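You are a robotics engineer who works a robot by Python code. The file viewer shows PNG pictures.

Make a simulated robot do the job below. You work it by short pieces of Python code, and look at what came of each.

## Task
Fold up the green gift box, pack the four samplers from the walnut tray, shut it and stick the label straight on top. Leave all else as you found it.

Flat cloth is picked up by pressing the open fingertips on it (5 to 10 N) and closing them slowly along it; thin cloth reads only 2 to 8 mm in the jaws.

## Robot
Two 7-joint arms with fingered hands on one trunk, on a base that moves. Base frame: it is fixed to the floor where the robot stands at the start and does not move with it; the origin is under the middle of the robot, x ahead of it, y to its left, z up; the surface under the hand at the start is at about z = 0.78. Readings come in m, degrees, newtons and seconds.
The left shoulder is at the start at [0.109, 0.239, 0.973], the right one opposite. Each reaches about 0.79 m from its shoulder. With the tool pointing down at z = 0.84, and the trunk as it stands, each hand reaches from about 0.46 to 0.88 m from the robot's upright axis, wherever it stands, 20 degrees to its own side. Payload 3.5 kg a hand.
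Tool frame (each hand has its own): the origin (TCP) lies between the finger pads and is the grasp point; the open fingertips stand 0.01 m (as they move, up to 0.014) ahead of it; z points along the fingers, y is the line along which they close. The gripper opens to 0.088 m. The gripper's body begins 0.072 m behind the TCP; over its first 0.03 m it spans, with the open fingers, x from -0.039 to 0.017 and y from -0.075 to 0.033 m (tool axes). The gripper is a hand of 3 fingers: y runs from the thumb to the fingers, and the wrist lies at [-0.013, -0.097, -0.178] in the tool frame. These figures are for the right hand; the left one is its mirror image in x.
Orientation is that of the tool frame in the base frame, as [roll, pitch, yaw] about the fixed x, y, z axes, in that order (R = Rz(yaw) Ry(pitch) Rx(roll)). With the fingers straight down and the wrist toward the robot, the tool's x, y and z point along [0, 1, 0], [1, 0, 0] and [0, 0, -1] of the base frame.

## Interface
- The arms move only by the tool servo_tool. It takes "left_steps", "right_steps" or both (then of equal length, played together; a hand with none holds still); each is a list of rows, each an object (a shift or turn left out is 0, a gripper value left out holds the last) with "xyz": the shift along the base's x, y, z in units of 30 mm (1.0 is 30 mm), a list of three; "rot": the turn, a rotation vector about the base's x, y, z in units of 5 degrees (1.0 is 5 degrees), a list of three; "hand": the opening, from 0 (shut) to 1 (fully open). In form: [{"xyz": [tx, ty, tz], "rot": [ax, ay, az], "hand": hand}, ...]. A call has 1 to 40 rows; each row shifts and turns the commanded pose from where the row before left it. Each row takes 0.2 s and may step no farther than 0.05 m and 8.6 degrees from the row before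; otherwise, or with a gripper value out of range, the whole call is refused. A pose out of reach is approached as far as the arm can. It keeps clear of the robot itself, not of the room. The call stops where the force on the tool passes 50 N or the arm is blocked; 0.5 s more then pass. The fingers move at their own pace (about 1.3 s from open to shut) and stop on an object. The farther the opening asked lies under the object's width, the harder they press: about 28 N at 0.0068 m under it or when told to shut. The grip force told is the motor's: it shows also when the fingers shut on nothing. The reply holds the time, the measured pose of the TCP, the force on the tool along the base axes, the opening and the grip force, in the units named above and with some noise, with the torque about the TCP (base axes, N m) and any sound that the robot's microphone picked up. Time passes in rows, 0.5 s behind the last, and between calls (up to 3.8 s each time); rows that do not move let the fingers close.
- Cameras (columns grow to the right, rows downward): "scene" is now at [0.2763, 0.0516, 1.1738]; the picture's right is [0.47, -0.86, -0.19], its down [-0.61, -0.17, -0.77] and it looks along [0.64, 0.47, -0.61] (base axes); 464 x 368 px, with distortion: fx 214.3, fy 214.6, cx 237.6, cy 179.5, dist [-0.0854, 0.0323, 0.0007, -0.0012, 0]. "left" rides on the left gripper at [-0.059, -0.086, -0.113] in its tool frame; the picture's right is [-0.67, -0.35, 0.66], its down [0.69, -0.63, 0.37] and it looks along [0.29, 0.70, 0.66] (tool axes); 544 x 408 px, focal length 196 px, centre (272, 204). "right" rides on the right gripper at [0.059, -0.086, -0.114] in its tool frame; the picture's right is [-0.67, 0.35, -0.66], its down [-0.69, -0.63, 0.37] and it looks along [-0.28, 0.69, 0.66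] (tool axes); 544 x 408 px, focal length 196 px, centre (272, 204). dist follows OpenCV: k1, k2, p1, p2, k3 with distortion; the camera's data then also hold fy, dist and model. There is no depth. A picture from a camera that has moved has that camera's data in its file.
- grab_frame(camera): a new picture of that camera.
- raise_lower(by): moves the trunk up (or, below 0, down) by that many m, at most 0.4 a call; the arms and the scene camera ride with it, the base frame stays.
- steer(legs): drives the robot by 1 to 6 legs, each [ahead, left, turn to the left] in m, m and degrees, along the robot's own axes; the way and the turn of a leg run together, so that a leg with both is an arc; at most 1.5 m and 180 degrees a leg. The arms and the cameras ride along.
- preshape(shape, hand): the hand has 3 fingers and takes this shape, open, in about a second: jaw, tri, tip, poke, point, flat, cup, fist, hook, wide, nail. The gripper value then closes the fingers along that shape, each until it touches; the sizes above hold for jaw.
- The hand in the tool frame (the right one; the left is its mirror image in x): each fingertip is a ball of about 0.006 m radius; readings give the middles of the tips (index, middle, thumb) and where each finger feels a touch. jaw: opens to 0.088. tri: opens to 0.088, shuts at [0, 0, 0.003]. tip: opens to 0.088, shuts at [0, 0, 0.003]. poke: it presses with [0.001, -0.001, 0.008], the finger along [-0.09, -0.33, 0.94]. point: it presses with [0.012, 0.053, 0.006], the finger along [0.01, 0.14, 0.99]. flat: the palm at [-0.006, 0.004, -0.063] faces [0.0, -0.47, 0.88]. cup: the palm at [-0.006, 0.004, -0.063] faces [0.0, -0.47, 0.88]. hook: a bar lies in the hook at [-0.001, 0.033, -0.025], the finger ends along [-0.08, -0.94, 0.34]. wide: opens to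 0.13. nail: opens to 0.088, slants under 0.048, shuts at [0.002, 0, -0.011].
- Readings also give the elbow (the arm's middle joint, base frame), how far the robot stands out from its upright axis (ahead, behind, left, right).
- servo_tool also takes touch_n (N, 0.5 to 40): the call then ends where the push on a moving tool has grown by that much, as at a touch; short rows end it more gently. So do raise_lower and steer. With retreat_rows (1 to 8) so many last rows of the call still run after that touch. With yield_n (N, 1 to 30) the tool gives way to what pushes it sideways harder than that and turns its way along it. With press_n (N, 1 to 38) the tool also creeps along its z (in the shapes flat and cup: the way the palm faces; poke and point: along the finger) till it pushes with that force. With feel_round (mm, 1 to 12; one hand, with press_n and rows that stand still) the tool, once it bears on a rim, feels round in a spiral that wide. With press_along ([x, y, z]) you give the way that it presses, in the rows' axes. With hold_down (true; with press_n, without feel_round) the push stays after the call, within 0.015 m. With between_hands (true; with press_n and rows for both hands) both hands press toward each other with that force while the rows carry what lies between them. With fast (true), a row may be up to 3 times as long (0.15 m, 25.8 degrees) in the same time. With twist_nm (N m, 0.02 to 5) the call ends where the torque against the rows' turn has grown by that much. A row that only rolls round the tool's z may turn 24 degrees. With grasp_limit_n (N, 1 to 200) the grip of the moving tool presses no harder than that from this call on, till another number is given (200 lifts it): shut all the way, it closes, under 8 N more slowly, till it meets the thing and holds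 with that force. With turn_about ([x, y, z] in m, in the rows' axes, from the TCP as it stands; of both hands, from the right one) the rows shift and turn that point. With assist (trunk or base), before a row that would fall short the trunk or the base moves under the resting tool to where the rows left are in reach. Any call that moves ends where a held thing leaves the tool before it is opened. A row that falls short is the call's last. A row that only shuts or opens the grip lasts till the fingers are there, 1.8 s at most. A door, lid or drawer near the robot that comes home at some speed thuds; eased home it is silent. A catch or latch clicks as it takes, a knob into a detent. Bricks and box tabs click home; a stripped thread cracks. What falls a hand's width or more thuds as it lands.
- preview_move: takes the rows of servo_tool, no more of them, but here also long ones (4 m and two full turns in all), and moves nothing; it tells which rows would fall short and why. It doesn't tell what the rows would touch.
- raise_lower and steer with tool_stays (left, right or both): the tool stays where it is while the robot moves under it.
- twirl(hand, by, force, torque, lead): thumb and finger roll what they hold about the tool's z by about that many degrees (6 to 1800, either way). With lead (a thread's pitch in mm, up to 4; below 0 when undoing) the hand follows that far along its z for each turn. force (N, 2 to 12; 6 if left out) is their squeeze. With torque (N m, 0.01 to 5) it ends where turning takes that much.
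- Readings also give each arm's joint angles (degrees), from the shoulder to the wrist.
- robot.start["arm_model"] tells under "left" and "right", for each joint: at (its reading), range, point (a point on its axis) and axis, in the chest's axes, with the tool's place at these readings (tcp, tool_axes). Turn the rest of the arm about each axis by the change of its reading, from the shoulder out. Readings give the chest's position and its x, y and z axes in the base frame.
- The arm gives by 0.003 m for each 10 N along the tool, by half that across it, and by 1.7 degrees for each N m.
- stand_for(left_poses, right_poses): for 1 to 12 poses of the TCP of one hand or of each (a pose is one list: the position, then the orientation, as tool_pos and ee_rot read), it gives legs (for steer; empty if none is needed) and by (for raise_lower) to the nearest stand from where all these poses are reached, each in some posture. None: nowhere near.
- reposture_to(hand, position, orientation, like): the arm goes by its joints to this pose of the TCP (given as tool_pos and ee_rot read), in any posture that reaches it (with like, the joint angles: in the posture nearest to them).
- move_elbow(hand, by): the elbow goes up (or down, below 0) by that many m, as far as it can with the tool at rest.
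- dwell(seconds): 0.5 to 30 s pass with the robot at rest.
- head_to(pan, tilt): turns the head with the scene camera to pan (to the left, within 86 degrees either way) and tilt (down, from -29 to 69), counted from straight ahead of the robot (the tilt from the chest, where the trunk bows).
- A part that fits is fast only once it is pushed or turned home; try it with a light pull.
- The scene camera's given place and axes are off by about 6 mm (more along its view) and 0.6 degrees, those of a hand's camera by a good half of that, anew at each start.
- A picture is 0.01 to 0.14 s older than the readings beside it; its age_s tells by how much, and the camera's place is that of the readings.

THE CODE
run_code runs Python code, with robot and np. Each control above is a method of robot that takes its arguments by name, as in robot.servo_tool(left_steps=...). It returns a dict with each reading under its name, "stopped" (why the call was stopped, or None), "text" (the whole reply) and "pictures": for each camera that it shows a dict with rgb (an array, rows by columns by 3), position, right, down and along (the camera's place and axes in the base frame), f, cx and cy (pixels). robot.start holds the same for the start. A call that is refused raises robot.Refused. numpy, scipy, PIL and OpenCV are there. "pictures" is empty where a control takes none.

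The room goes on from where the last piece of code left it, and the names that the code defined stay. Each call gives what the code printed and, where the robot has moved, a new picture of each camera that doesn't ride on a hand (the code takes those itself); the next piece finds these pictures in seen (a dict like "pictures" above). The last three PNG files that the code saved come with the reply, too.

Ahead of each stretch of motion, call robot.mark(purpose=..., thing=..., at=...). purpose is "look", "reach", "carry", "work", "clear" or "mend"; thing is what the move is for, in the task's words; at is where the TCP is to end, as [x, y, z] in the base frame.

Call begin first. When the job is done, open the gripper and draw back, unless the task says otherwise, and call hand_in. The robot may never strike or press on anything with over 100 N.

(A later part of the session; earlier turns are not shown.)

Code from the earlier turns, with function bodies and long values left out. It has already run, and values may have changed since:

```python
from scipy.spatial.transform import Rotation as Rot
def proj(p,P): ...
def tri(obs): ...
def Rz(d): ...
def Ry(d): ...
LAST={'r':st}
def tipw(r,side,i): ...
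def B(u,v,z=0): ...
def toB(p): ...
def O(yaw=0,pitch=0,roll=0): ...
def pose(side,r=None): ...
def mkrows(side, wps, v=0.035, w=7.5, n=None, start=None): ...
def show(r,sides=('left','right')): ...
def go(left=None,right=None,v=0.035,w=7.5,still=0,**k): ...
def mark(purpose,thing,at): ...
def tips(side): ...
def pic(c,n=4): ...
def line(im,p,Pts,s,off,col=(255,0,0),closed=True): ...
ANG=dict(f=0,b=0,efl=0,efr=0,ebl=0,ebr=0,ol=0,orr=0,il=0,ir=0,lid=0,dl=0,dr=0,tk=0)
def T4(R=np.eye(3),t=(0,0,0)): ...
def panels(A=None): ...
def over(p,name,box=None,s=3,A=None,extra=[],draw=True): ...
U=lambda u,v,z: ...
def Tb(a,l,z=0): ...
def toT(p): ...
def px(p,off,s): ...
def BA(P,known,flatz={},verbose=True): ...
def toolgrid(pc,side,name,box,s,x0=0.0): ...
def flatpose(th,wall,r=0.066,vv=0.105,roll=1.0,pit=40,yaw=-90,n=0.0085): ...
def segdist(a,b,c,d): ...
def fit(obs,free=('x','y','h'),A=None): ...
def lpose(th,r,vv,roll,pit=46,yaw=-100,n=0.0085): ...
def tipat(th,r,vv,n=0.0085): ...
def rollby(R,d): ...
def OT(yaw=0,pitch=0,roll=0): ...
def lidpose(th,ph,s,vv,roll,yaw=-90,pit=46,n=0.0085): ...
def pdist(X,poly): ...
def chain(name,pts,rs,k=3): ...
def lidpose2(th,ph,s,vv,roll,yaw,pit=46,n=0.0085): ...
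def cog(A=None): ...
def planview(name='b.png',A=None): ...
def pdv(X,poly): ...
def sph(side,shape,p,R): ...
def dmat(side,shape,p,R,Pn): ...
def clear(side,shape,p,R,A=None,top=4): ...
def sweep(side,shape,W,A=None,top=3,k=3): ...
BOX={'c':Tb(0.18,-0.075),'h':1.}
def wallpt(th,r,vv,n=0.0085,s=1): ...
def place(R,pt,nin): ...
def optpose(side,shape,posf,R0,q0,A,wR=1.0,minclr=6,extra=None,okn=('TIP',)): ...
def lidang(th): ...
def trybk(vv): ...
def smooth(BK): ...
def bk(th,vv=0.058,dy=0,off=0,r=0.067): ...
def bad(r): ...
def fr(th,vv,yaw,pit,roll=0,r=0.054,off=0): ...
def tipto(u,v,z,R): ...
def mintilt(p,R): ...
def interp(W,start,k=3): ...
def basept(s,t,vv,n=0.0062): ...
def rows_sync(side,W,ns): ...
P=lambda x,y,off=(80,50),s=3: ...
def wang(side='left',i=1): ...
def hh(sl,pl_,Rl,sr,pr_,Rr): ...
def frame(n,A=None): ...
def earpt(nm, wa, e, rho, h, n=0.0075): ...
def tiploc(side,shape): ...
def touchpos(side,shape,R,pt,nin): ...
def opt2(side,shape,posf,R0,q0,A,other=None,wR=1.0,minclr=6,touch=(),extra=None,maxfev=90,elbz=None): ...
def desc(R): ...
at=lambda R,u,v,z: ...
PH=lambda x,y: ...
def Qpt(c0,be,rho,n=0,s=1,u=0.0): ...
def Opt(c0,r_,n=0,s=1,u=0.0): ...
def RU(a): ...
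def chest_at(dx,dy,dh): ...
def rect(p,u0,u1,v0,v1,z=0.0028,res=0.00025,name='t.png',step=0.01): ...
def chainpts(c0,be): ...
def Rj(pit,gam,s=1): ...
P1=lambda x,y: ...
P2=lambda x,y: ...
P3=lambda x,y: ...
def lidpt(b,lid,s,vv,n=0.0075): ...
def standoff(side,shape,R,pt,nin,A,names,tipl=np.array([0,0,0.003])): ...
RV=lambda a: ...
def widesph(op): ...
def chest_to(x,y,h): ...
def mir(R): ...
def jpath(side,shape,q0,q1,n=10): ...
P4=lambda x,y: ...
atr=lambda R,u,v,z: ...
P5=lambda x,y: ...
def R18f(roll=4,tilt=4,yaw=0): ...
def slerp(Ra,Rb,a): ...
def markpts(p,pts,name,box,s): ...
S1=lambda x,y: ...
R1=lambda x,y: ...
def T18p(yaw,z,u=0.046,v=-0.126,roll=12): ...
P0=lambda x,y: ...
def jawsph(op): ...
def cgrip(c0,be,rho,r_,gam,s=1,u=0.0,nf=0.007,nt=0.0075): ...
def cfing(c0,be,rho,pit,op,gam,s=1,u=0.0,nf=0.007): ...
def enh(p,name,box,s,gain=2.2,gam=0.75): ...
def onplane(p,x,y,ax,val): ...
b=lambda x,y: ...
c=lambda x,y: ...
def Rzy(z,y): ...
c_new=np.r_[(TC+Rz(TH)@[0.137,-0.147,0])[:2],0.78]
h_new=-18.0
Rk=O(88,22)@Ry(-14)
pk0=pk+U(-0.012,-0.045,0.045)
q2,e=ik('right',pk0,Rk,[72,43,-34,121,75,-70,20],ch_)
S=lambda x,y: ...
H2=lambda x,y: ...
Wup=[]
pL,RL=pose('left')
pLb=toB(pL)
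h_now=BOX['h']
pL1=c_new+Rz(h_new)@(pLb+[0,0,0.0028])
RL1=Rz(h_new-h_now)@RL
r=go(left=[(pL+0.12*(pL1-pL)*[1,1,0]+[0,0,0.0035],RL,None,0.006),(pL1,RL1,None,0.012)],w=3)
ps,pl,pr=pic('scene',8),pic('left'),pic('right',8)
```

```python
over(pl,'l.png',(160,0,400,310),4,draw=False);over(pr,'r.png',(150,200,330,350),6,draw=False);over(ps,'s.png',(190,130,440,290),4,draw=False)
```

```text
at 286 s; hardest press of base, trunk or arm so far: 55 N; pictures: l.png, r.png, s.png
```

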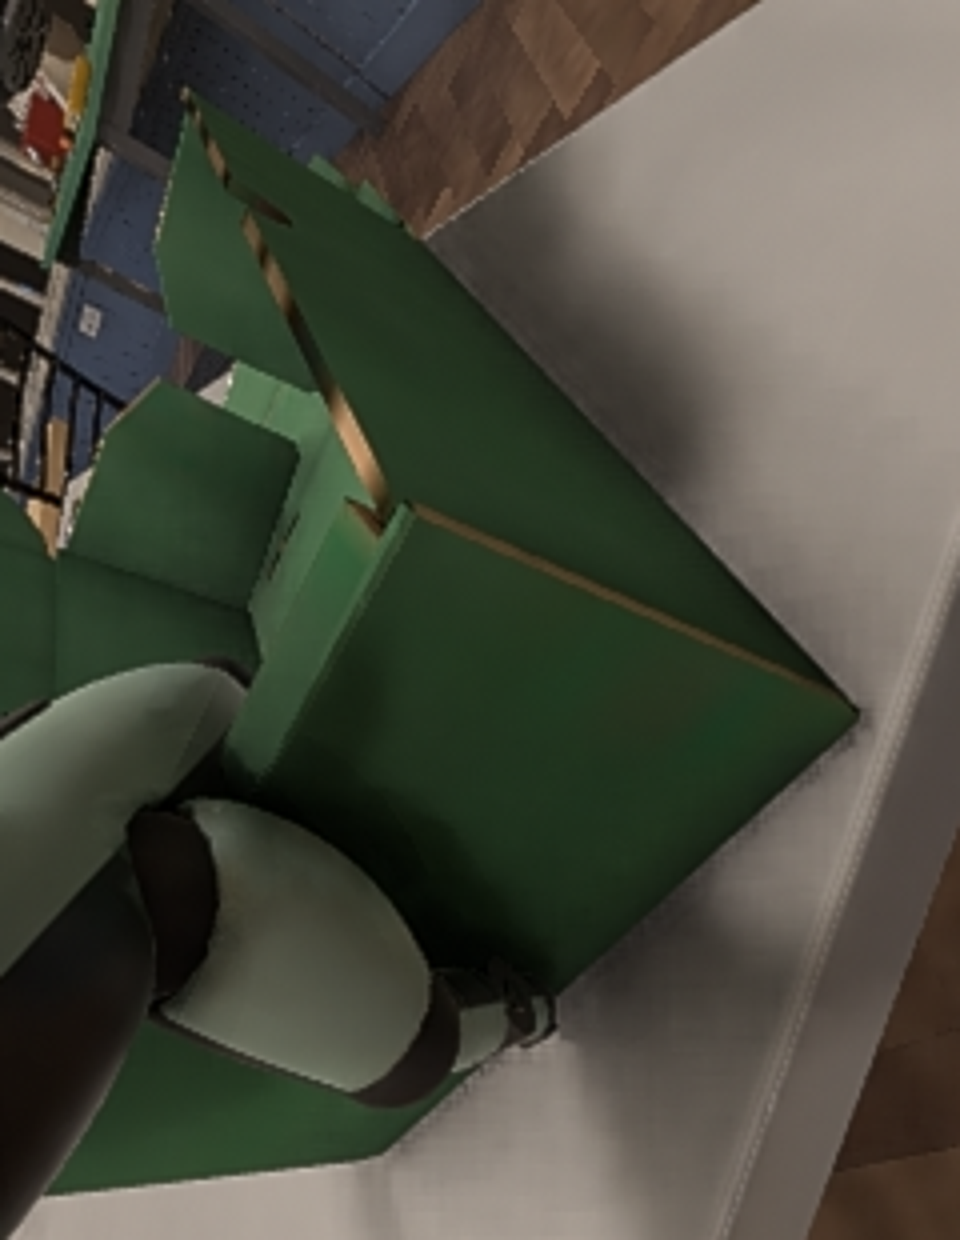

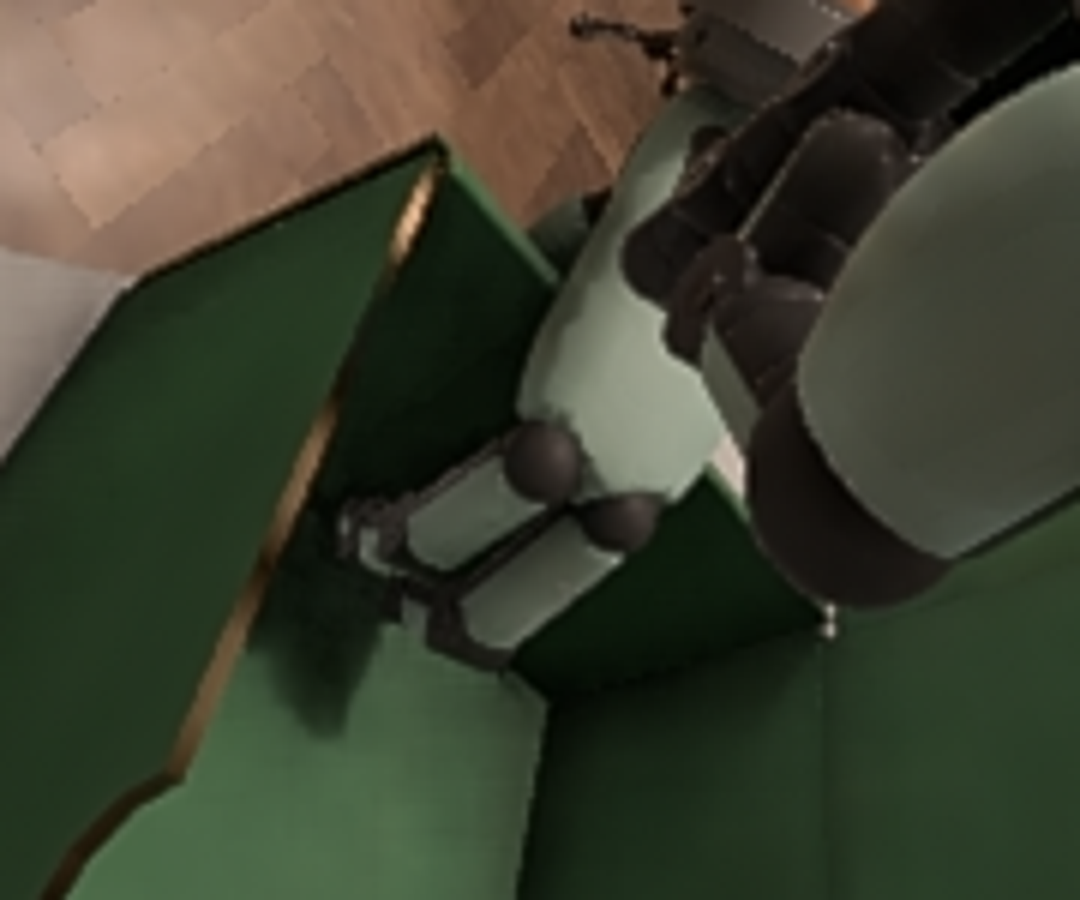

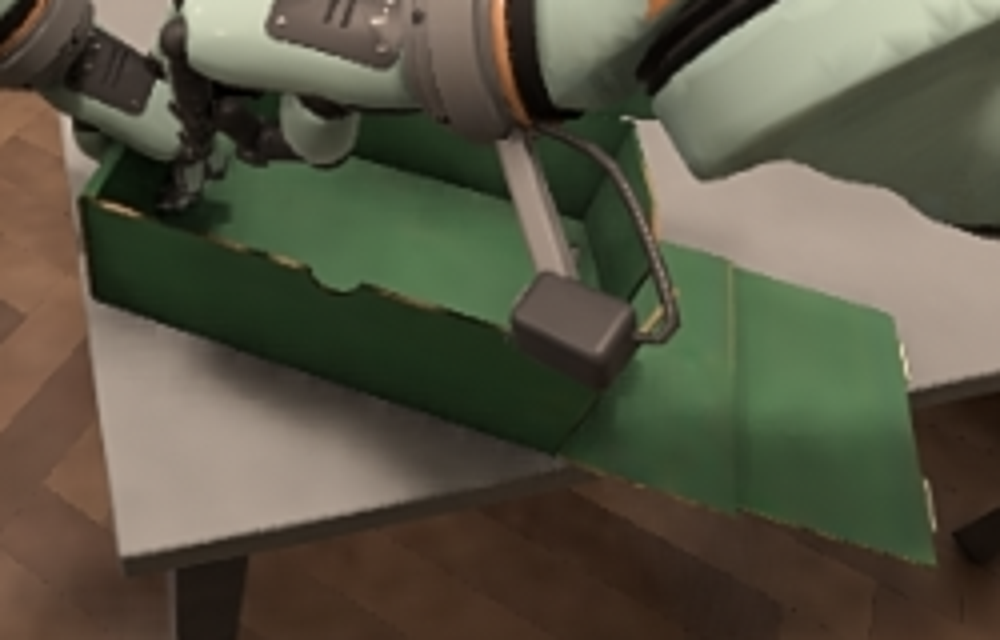

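```python
def C(box,s): return lambda x,y:(box[0]+(x+.5)/s-.5,box[1]+(y+.5)/s-.5)
Lc,Rc,Sc=C((160,0),4),C((150,200),6),C((190,130),4)
obs=[(ps,*Sc(94,299),'ol',0),(ps,*Sc(556,455),'base',0),(ps,*Sc(583,219),'base',3),(ps,*Sc(935,563),'ir',1),(ps,*Sc(893,316),'ir',2),(ps,*Sc(80,200),'ol',1),
(pl,*Lc(860,713),'ol',0),(pl,*Lc(383,1157),'ol',3),(pl,*Lc(412,507),'ol',1),(pl,*Lc(187,90),'f',1),(pl,*Lc(250,610),'base',3),(pl,*Lc(55,557),'b',1),
(pr,*Rc(437,138),'ol',1),(pr,*Rc(137,280),'ol',0),(pr,*Rc(828,625),'lid',3),(pr,*Rc(0,465),'base',(0,1)),(pr,*Rc(517,898),'base',(2,3))]
fit(obs,('x','y','z','h','roll','tilt','f','b','ol'))
for nm,a_,b_ in [('strip inner front',Lc(346,499),Rc(450,168)),('outer top front',Lc(412,505),Rc(437,137))]:
    X=tri([(pl,*a_),(pr,*b_)]); print(nm,X if isinstance(X,tuple) else np.round(toB(X)*1000,1))
print(tips('left'),ANG,BOX)
```

```text
{'x': 481.6, 'y': 521.9, 'z': 782.2, 'h': -20.9, 'roll': 0.1, 'tilt': -0.4, 'f': 91.2, 'b': 91.2, 'ol': 90.6} res [0.4 0.5 1.2 0.8 0.3 0.5 1.6 3.5 2.3 0.1 2.3 0.5 1.7 3.2 3.4 1.4 0.4]
strip inner front (array([0.4527, 0.6544, 0.8648]), [array([-2. ,  1.1]), array([-0.8, -0.2])])
outer top front (array([0.4514, 0.6621, 0.8622]), [array([-3.2,  1.9]), array([-1.1, -0.4])])
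[[ -7.5 111.1  11.3]
 [  5.5 109.4  15.7]
 [ -1.5 126.5  13.9]] {'f': 91.18993653982193, 'b': 91.20883693160076, 'efl': 90, 'efr': 66, 'ebl': 90, 'ebr': 70, 'ol': 90.5818985779949, 'orr': 0, 'il': 180, 'ir': 0, 'lid': 0, 'dl': 0, 'dr': 0, 'tk': 0, 'tilt': -0.4315285203412038, 'roll': 0.07349065063205855} {'c': array([0.4816, 0.5219, 0.7822]), 'h': -20.863276186819526}
at 286 s; hardest press of base, trunk or arm so far: 55 N; pictures: none, as the robot has not moved
```

```python
BOX['c'][2]=0.781; ANG.update(tilt=0,roll=0,f=90,b=90,ol=90)
tipP=np.array([0.0015,-0.0012,0.0022])
Rk=O(90,22)@Ry(-14)
pk=B(-0.065,0.1152,0.0895)-Rk@tipP
print(hh(0.08,*pose('left'),'poke',pk+[0,0,0.003],Rk),clear('right','poke',pk,Rk,None,5))
sweep('right','poke',[(pk+[0,0,0.012],Rk)],None,top=1,k=2)
mark('reach','green gift box: top of left wall',pk)
r=go(right=[(pk+U(-0.002,-0.012,0.022),Rk,None,0.02),(pk+[0,0,0.007],Rk,None,0.01)])
print(tips('right'))
ps,pl,pr=pic('scene',8),pic('left',6),pic('right',8)
over(pl,'l.png',(180,40,340,200),6,draw=False);over(pr,'r.png',(170,170,350,350),6,draw=False);over(ps,'s.png',(180,110,300,220),8,draw=False)
```

```text
flange~mid1:4 idxTIP-ol:3 idxTIP-il:5 idxTIP-efl:8 idxTIP-f:13 idx0-ol:14
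0 0.5 [ 89  51 -45 121  77 -68  39] e0.000 elb [-0.08 -0.4   0.15] idxTIP-f:35
0 1.0 [ 89  46 -48 117  73 -68  38] e0.000 elb [-0.07 -0.38  0.14] idxTIP-ol:15
t 287.3 stopped: None
  left box [ -3.6 117.1  16.4] F [-0.6 -0.2  0. ] open 0.0062 grip 19.7 q [82.4, 38.6, -37.2, 88.7, 111.6, -93.1, -25.3] elb [0.3209, 0.9319, 0.8778]
  right box [-63.8 115.3  99. ] F [ 0.4  0.7 -0.4] open 0.0001 grip 0.1 q [88.4, 46.0, -47.8, 117.4, 72.3, -67.8, 38.8] elb [0.3334, 0.25, 0.9179]
  | left_touch: [[-0.0061, 0.0033, 0.0024], [0.0094, 0.005, 0.0016], [0.0005, -0.0064, 0.0027]]
  | right joints allow a turn about the tool's z of: [80.0, -260.0]
  | hardest press of base, trunk or arm so far: 55 N
  | stops so far: 2, the hardest at 51 N
[[-65.1 114.8  96. ]
 [-65.7  97.2 135.8]
 [-77.2 100.  128. ]]
at 287 s; hardest press of base, trunk or arm so far: 55 N; pictures: scene, l.png, r.png, s.png
```

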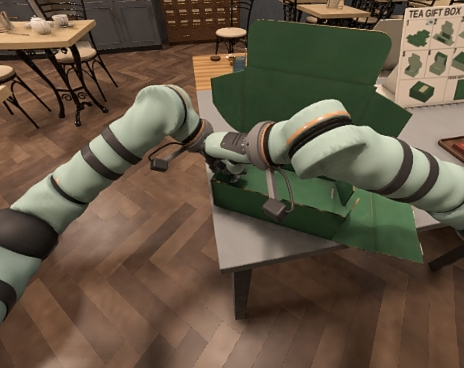

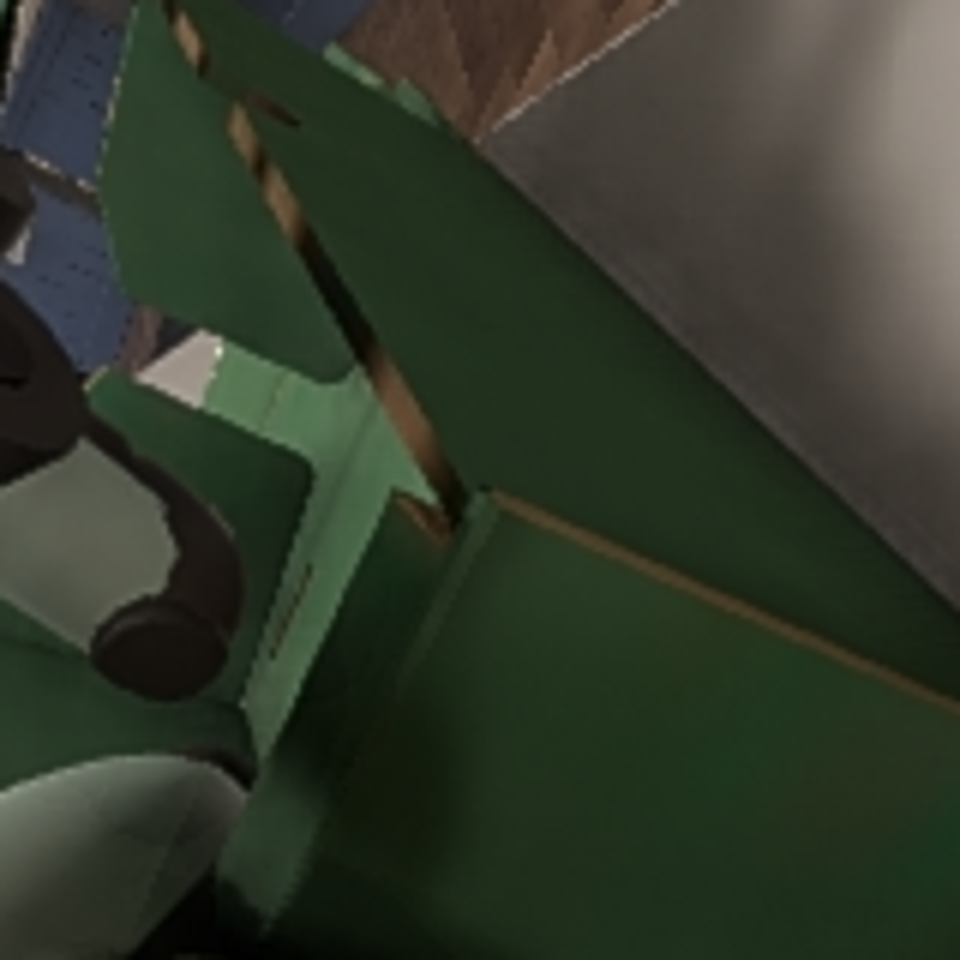

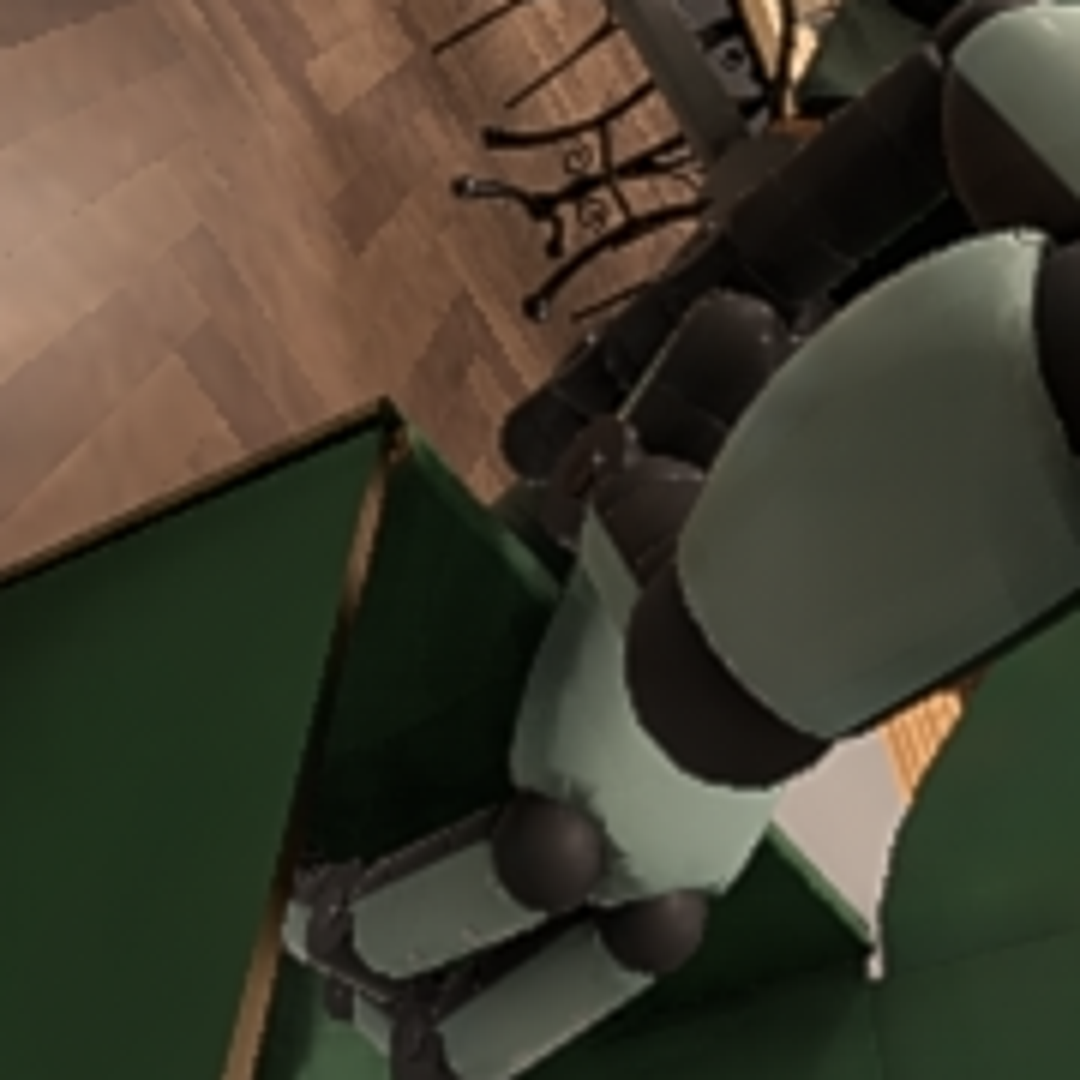

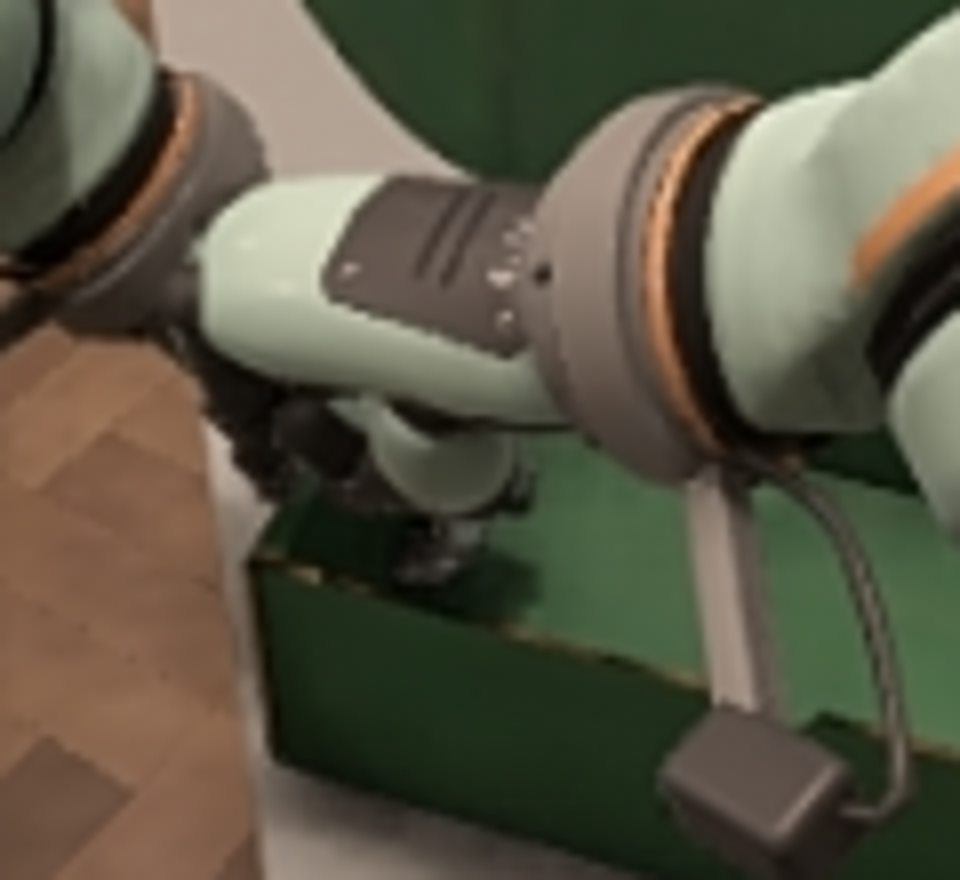

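```python
Lc,Rc=C((180,40),6),C((170,170),6)
for nm,a_,b_ in [('strip inner front',Lc(393,490),Rc(398,440)),('outer top front',Lc(492,490),Rc(385,398)),('tip',Lc(172,632),Rc(540,440))]:
    X,res=tri([(pl,*a_),(pr,*b_)]); print(nm,np.round(toB(X)*1000,1),res)
print(proj(pl,tipw(LAST['r'],'right',0)),Lc(172,632),proj(pr,tipw(LAST['r'],'right',0)),Rc(540,440))
print(np.round(toB(pr['position'])*1000),np.round(toB(pl['position'])*1000),hh(0.08,*pose('left'),'poke',*pose('right')))
print('right cam strip edge',onplane(pr,*Rc(548,597),2,0.084),onplane(pr,*Rc(410,450),2,0.084),onplane(pr,*Rc(868,955),2,0.084))
```

```text
strip inner front [-75.9 112.4  83.2] [array([ 1.3, -0.6]), array([0.7, 0.2])]
outer top front [-79.5 118.4  81. ] [array([-1.6,  0.8]), array([-0.8, -0.3])]
tip [-64.1 117.8  94.8] [array([-1.8,  0.4]), array([-0.8, -0. ])]
[203.3397 137.3973] (208.25, 144.91666666666669) [259.0811 244.2709] (259.5833333333333, 242.91666666666669)
[-149.    4.  158.] [-101.  183.  112.] flange~mid1:3
right cam strip edge [-42.3 113.   84. ] [-75.  111.2  84. ] [ 69.6 115.9  84. ]
at 287 s; hardest press of base, trunk or arm so far: 55 N; pictures: none, as the robot has not moved
```

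```python
Rk=O(90,27)@Ry(-14)
pk=B(-0.066,0.1137,0.0895)-Rk@tipP
print(hh(0.08,*pose('left'),'poke',pk,Rk))
mark('work','green gift box: left inner wall tabs',pk)
rr_=mkrows('right',[(pk+[0,0,0.001],Rk)],n=3)
r=show(robot.servo_tool(right_steps=rr_,left_steps=[{'xyz':[0,0,0],'hand':0.0}]*3,grasp_limit_n=7))
r=show(robot.servo_tool(right_steps=[{'xyz':[0,0,0]}]*9,press_n=24,press_along=[0,0,-1]))
print(tips('right'))
ps,pl,pr=pic('scene',8),pic('left',6),pic('right',8)
over(pl,'l.png',(180,40,340,200),6,draw=False);over(pr,'r.png',(170,170,350,350),6,draw=False)
```

```text
flange~mid1:10
t 289.0 stopped: None
  left box [ -3.4 116.3  17.5] F [-0.5  0.7 -0.2] open 0.0074 grip 5.1 q [82.3, 38.7, -37.2, 88.7, 111.7, -93.1, -25.4] elb [0.3209, 0.9319, 0.8778]
  right box [-64.7 114.6  92.7] F [0.7 0.4 0. ] open 0.0001 grip 0.1 q [82.7, 46.3, -45.6, 120.0, 65.6, -62.3, 37.4] elb [0.3235, 0.2401, 0.892]
  | left_touch: [[-0.0039, 0.0022, 0.0029], [0.0095, 0.0044, 0.0017], [0.0007, -0.0064, 0.0018]]
  | left joints allow a turn about the tool's z of: [110.0, -70.0]
  | right joints allow a turn about the tool's z of: [100.0, -260.0]
  | hardest press of base, trunk or arm so far: 55 N
  | stops so far: 2, the hardest at 51 N
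t 291.3 stopped: None
  left box [ -3.9 117.9  17.8] F [ 2.1 -0.2  0.7] open 0.0074 grip 4.7 q [82.3, 38.5, -37.3, 88.2, 111.7, -93.1, -25.6] elb [0.3171, 0.9312, 0.8779]
  right box [-68.  112.9  72.8] F [-0.7  0.7 24.6] open 0.0001 grip 0.1 q [79.9, 45.6, -46.6, 119.7, 62.6, -60.7, 36.1] elb [0.3175, 0.2386, 0.8809]
  | left_mean force: [0.75, -0.82, 0.12]
  | left_touch: [[-0.0034, 0.0039, 0.0029], [0.0088, 0.0052, 0.0026], [0.0018, -0.0062, 0.002]]
  | right_mean force: [0.47, 0.98, 12.03]
  | right_touch: [[0.0015, 0.0043, -0.0045], -, [0.0022, -0.0191, -0.017]]
  | right joints allow a turn about the tool's z of: [100.0, -260.0]
  | hardest press of base, trunk or arm so far: 55 N
  | stops so far: 2, the hardest at 51 N
[[-67.8 118.3  71.5]
 [-69.7  91.5 107.8]
 [-80.   96.7 101.3]]
at 291 s; hardest press of base, trunk or arm so far: 55 N; pictures: scene, l.png, r.png
```

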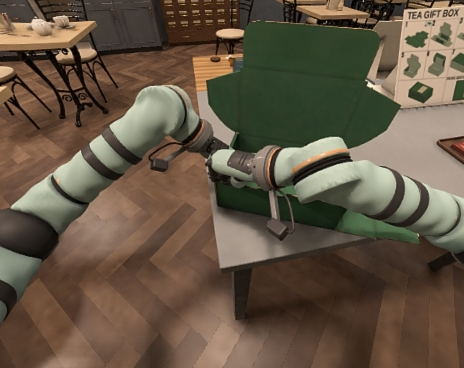

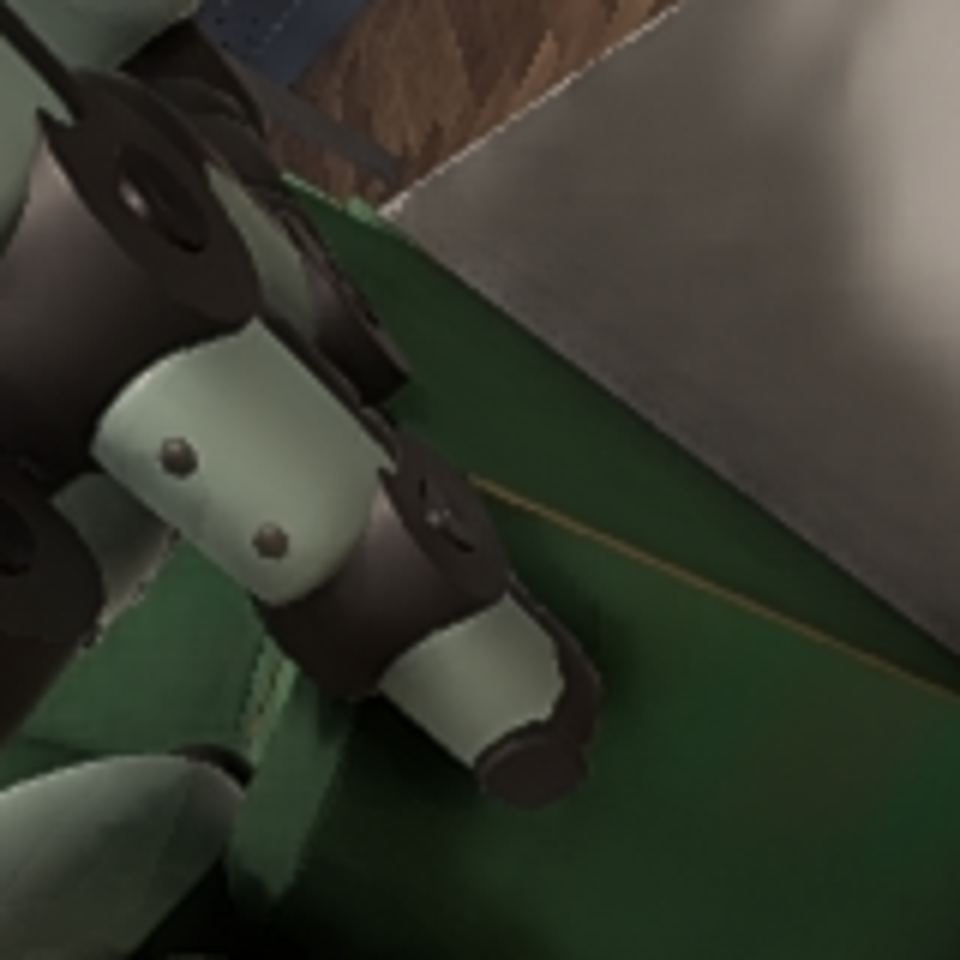

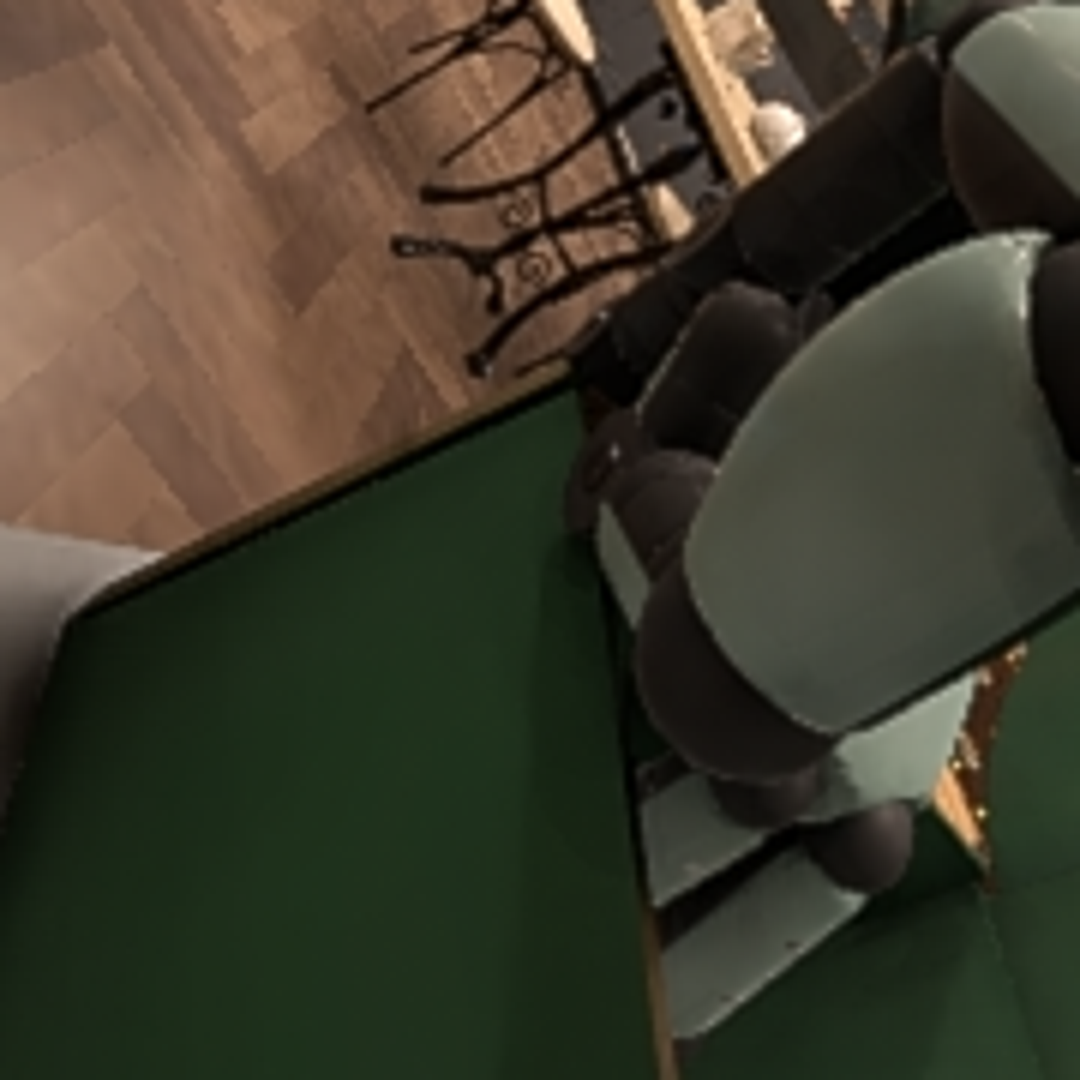

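```python
pR,RR=pose('right')
tgt=pR+U(-0.012,-0.035,0.065)
mark('mend','green gift box',tgt)
r=go(right=[(pR+U(0,0.004,0.012),RR,None,0.006),(pR+U(-0.002,0.004,0.038),RR,None,0.013),(tgt,RR,None,0.025)])
print(tips('right'),tips('left'))
ps,pl,pr=pic('scene',8),pic('left',6),pic('right',12)
over(pl,'l.png',(160,0,400,310),4,draw=False);over(pr,'r.png',(150,200,330,350),6,draw=False);over(ps,'s.png',(190,130,440,290),4,draw=False)
```

```text
t 293.2 stopped: None
  left box [ -4.  118.1  17.3] F [-1.4  0.   0.7] open 0.0086 grip 4.6 q [82.3, 38.7, -37.1, 88.7, 111.8, -93.1, -25.4] elb [0.3173, 0.9343, 0.8781]
  right box [-75.2  78.4 130.2] F [0.7 0.1 1.1] open 0.0001 grip 0.0 q [85.3, 53.5, -42.1, 126.8, 73.3, -65.5, 41.2] elb [0.3154, 0.2127, 0.9221]
  | left_touch: [[-0.0049, 0.0033, 0.0015], [0.009, 0.0046, 0.0024], [0.002, -0.0055, 0.002]]
  | right joints allow a turn about the tool's z of: [80.0, -270.0]
  | hardest press of base, trunk or arm so far: 55 N
  | stops so far: 2, the hardest at 51 N
[[-75.3  80.4 127. ]
 [-77.   57.1 165.2]
 [-87.6  61.6 157.2]] [[ -6.4 109.7  13.4]
 [  5.1 112.1  16.8]
 [ -3.6 128.2  16.6]]
at 293 s; hardest press of base, trunk or arm so far: 55 N; pictures: scene, l.png, r.png, s.png
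```

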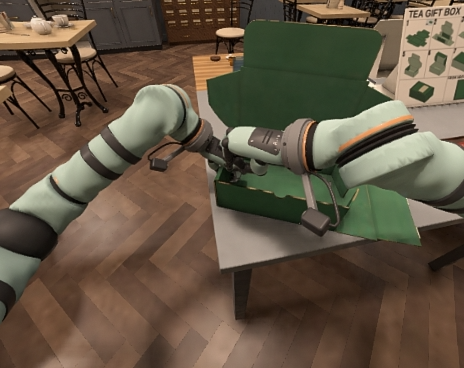

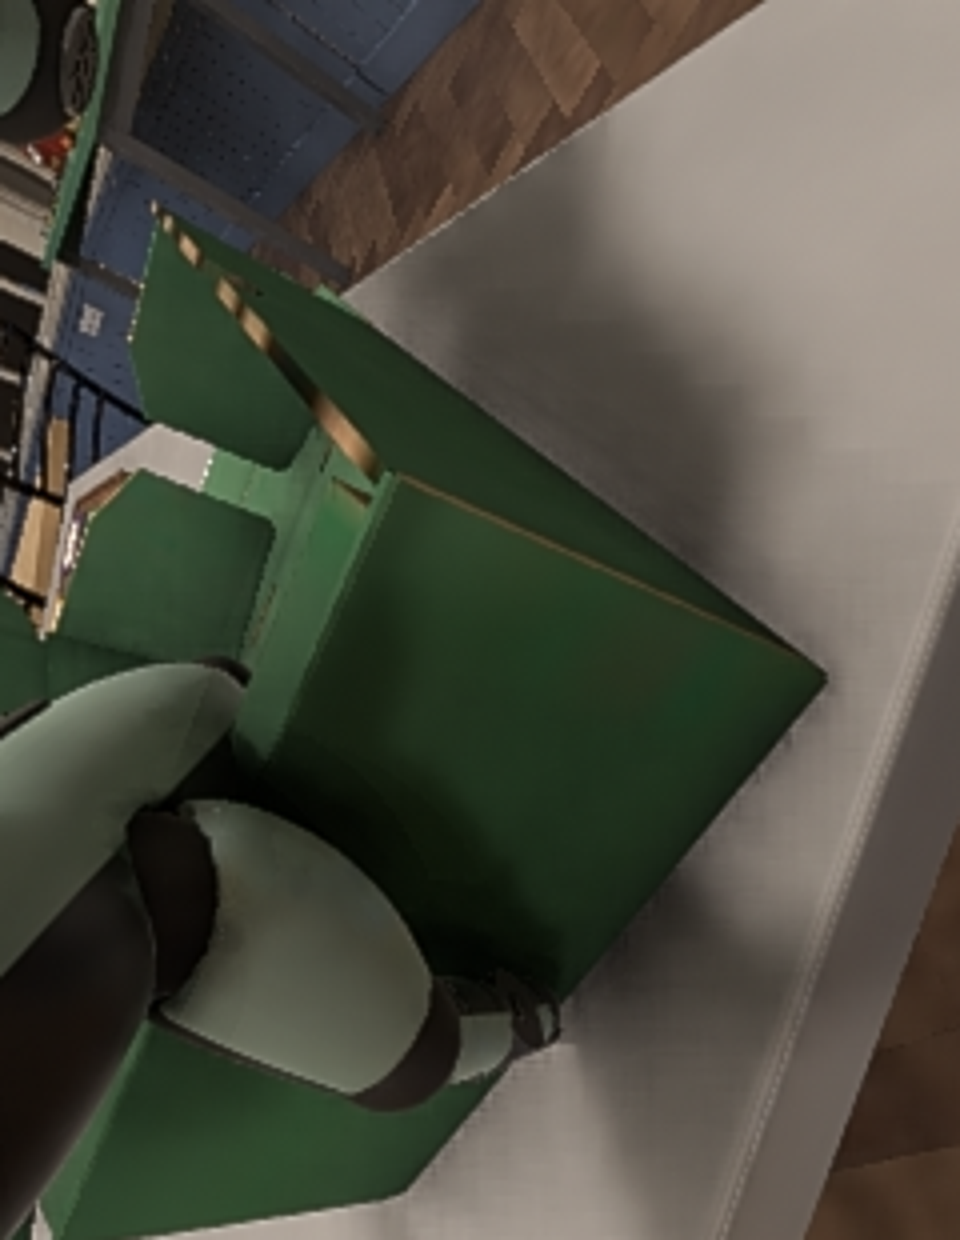

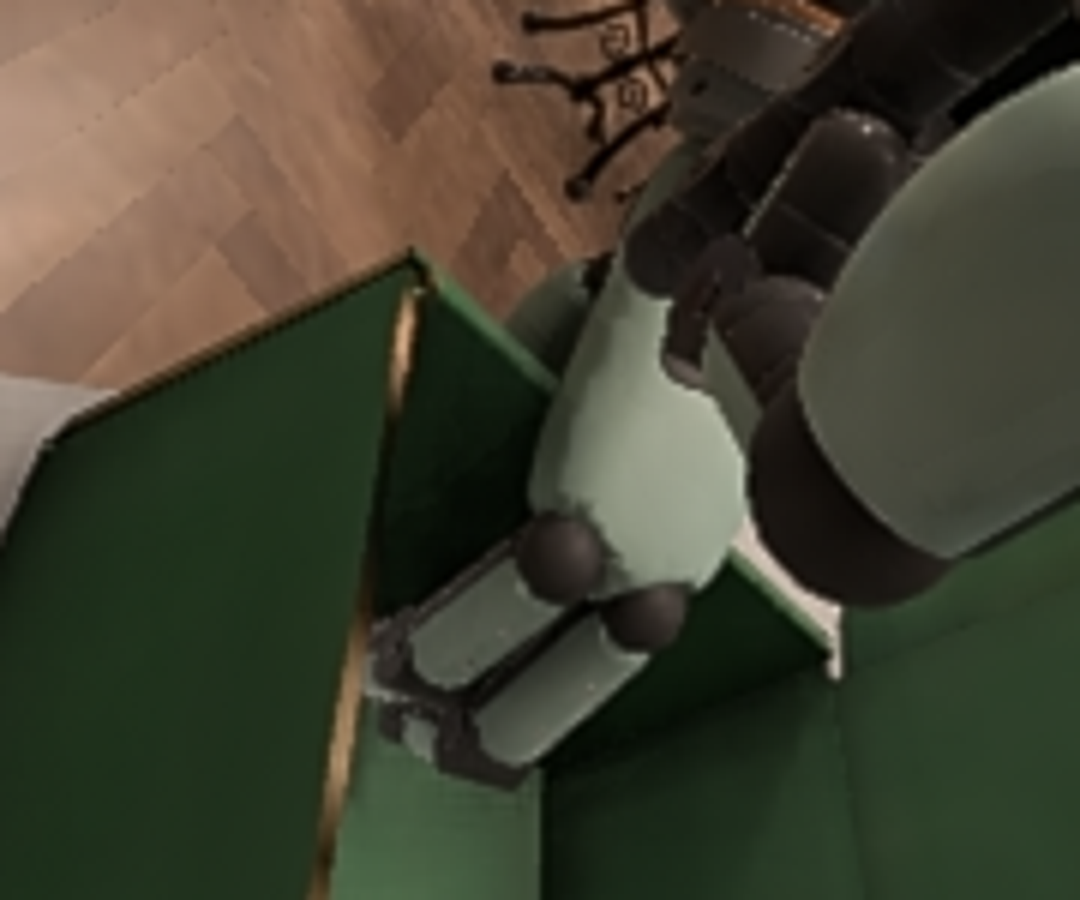

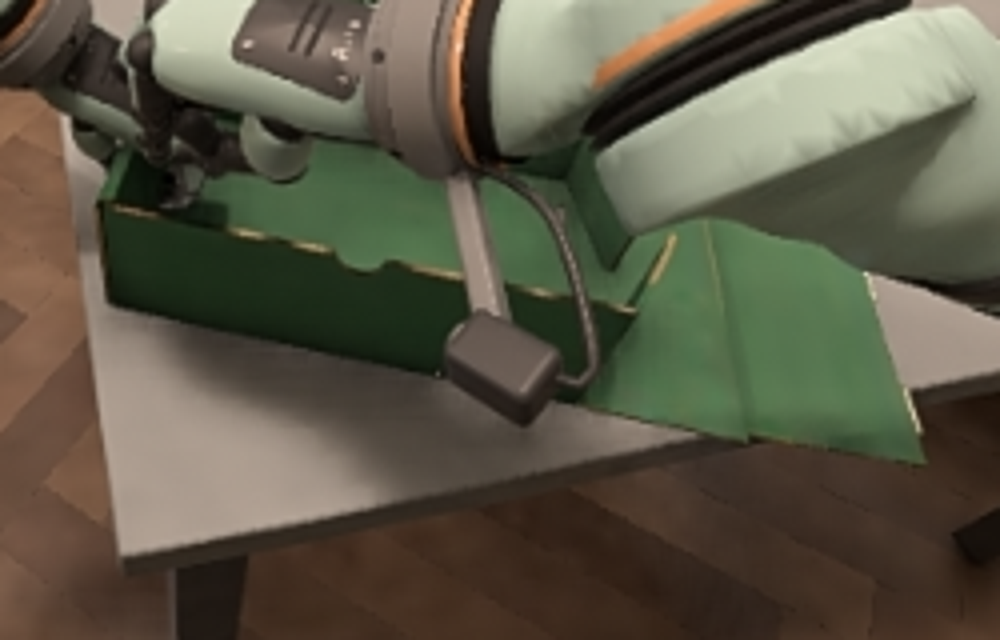

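```python
p0,R0=pose('left')
mark('work','green gift box: left inner wall tabs',p0-[0,0,0.004])
r=show(robot.servo_tool(left_steps=[{'xyz':[0,0,0],'hand':0.0}]*4,grasp_limit_n=200))
pl0=pic('left',6)
out=-R0[:,1]*[1,1,0]
rows=[{'xyz':list(map(float,out*0.0005/0.03)),'hand':0.0}]*4+[{'xyz':[0,0,0],'hand':0.0}]*7
r=show(robot.servo_tool(left_steps=rows,press_n=38,press_along=[0,0,-1]))
print(tips('left'),r['left_fingertips'],r['left_wrist_torque'])
ps,pl,pr=pic('scene',8),pic('left',6),pic('right',12)
over(pl0,'l0.png',(200,90,300,200),8,draw=False);over(pl,'l.png',(200,90,300,200),8,draw=False);over(pr,'r.png',(150,200,330,350),6,draw=False)
```

```text
t 294.5 stopped: None
  left box [ -3.8 118.   17.4] F [-0.2  0.2  0.9] open 0.005 grip 23.6 q [82.3, 38.8, -37.1, 88.8, 111.8, -93.0, -25.3] elb [0.3173, 0.9343, 0.8781]
  right box [-75.1  78.7 129.8] F [-0.2 -0.1  0. ] open 0.0001 grip 0.1 q [85.3, 53.4, -42.2, 126.7, 73.3, -65.5, 41.2] elb [0.3154, 0.2127, 0.9221]
  | left_mean force: [0.07, -0.12, 0.04]
  | left_touch: [[-0.0065, 0.0034, 0.0019], [0.0095, 0.0045, 0.0029], [0.0012, -0.0063, 0.0025]]
  | right_mean force: [0.09, -0.12, 0.01]
  | left joints allow a turn about the tool's z of: [120.0, -100.0]
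  | hardest press of base, trunk or arm so far: 55 N
  | stops so far: 2, the hardest at 51 N
t 296.8 stopped: None
  left box [ -3.4 116.1  14.2] F [ 6.7  0.1 37.1] open 0.0054 grip 27.6 q [81.7, 38.4, -37.2, 88.0, 111.3, -92.5, -26.1] elb [0.3209, 0.9306, 0.8739]
  right box [-79.1  77.5 132. ] F [ 0.3  0.4 -0.7] open 0.0001 grip 0.0 q [85.1, 53.3, -42.3, 126.3, 73.3, -65.1, 40.7] elb [0.3133, 0.2154, 0.9251]
  | left_mean force: [6.67, -2.13, 37.49]
  | left_touch: [[-0.0048, 0.0047, 0.0016], [0.0101, 0.004, 0.0017], [0.0045, -0.0057, 0.0004]]
  | right_mean force: [0.08, -0.15, 0.29]
  | left joints allow a turn about the tool's z of: [110.0, -100.0]
  | heard: click, click
  | hardest press of base, trunk or arm so far: 55 N
  | stops so far: 2, the hardest at 51 N
[[ -6.  110.1  11.9]
 [  6.7 110.8  14.8]
 [ -0.9 125.3  13.5]] [[-0.0039, 0.0056, 0.0011], [0.009, 0.0067, 0.002], [0.0034, -0.0088, 0.0019]] [0.32, 0.34, 0.16]
at 297 s; hardest press of base, trunk or arm so far: 55 N; pictures: scene, l0.png, l.png, r.png
```

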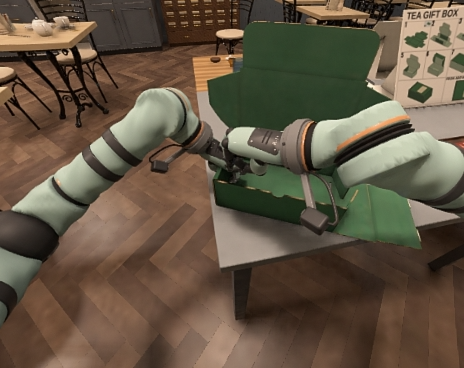

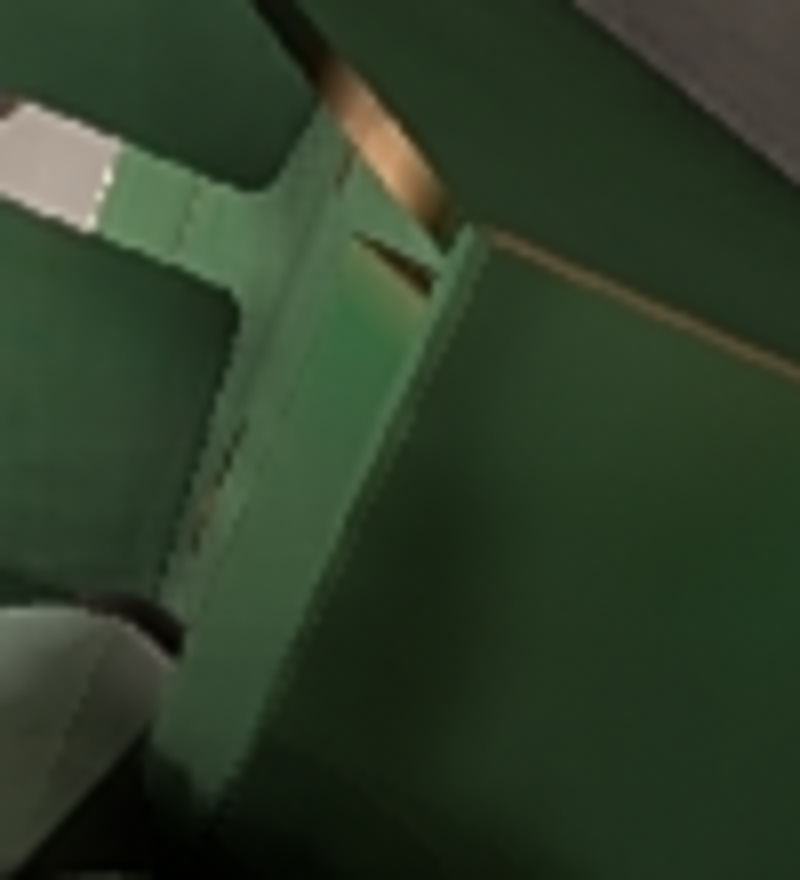

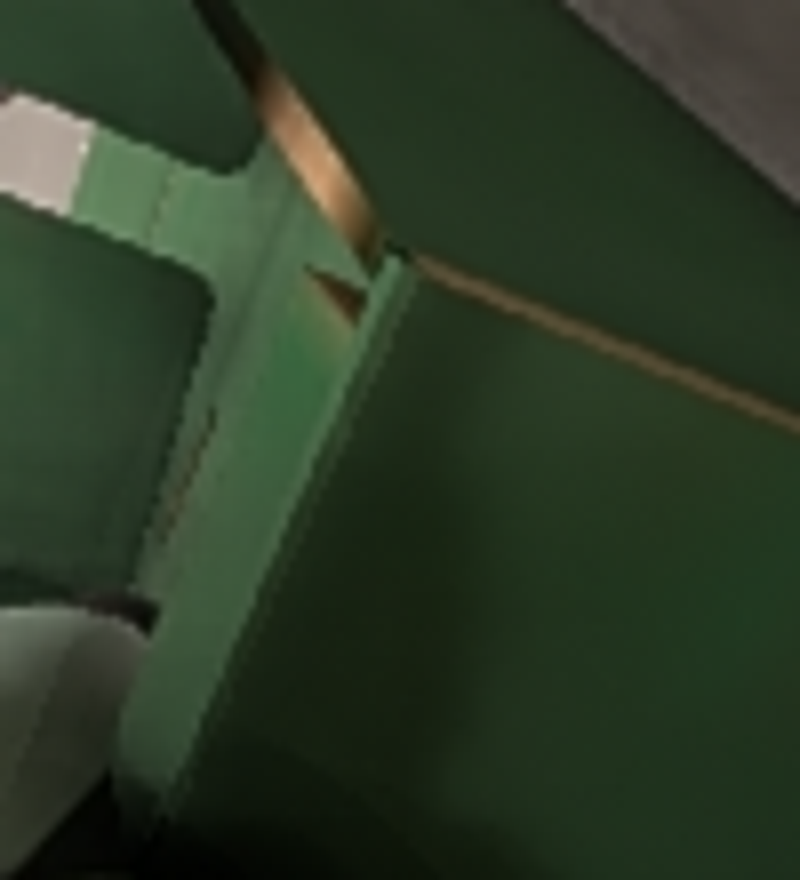

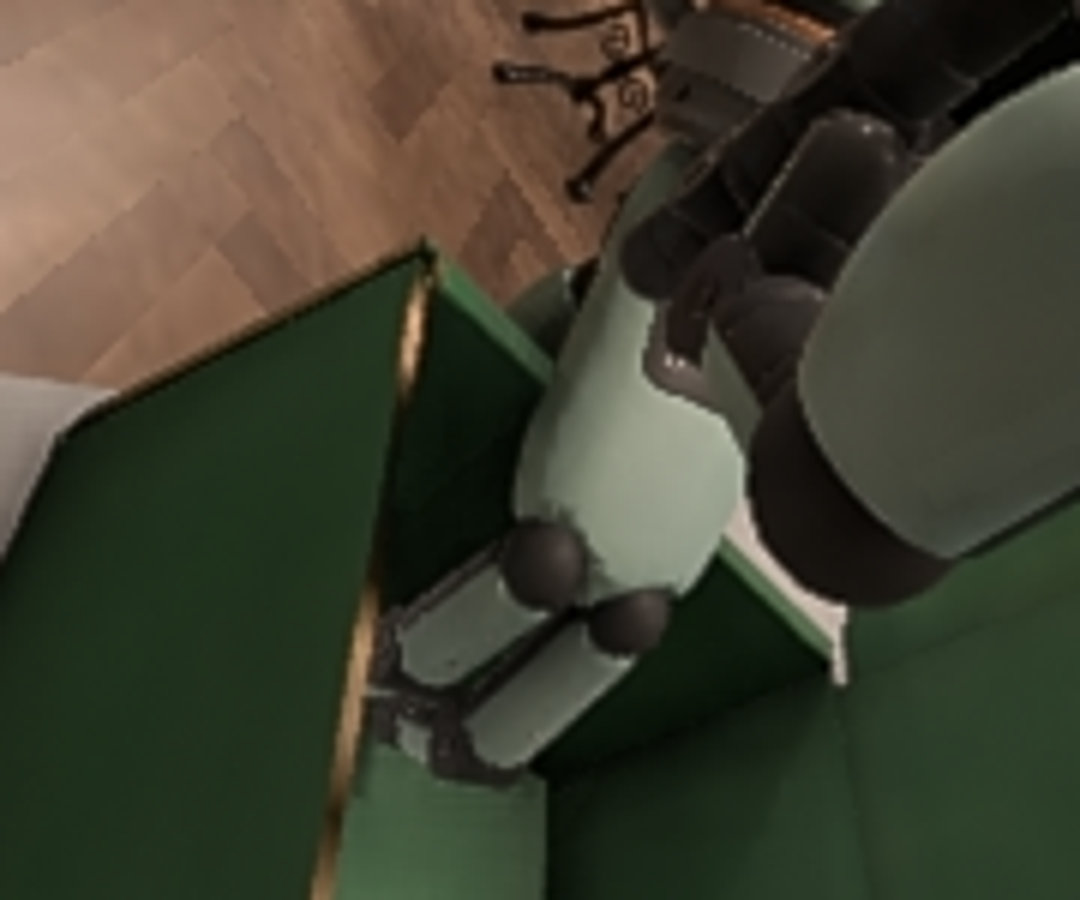

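```python
over(ps,'s.png',(190,130,440,290),4,draw=False);over(pl,'l.png',(160,0,400,310),4,draw=False)
```

```text
at 297 s; hardest press of base, trunk or arm so far: 55 N; pictures: s.png, l.png
```

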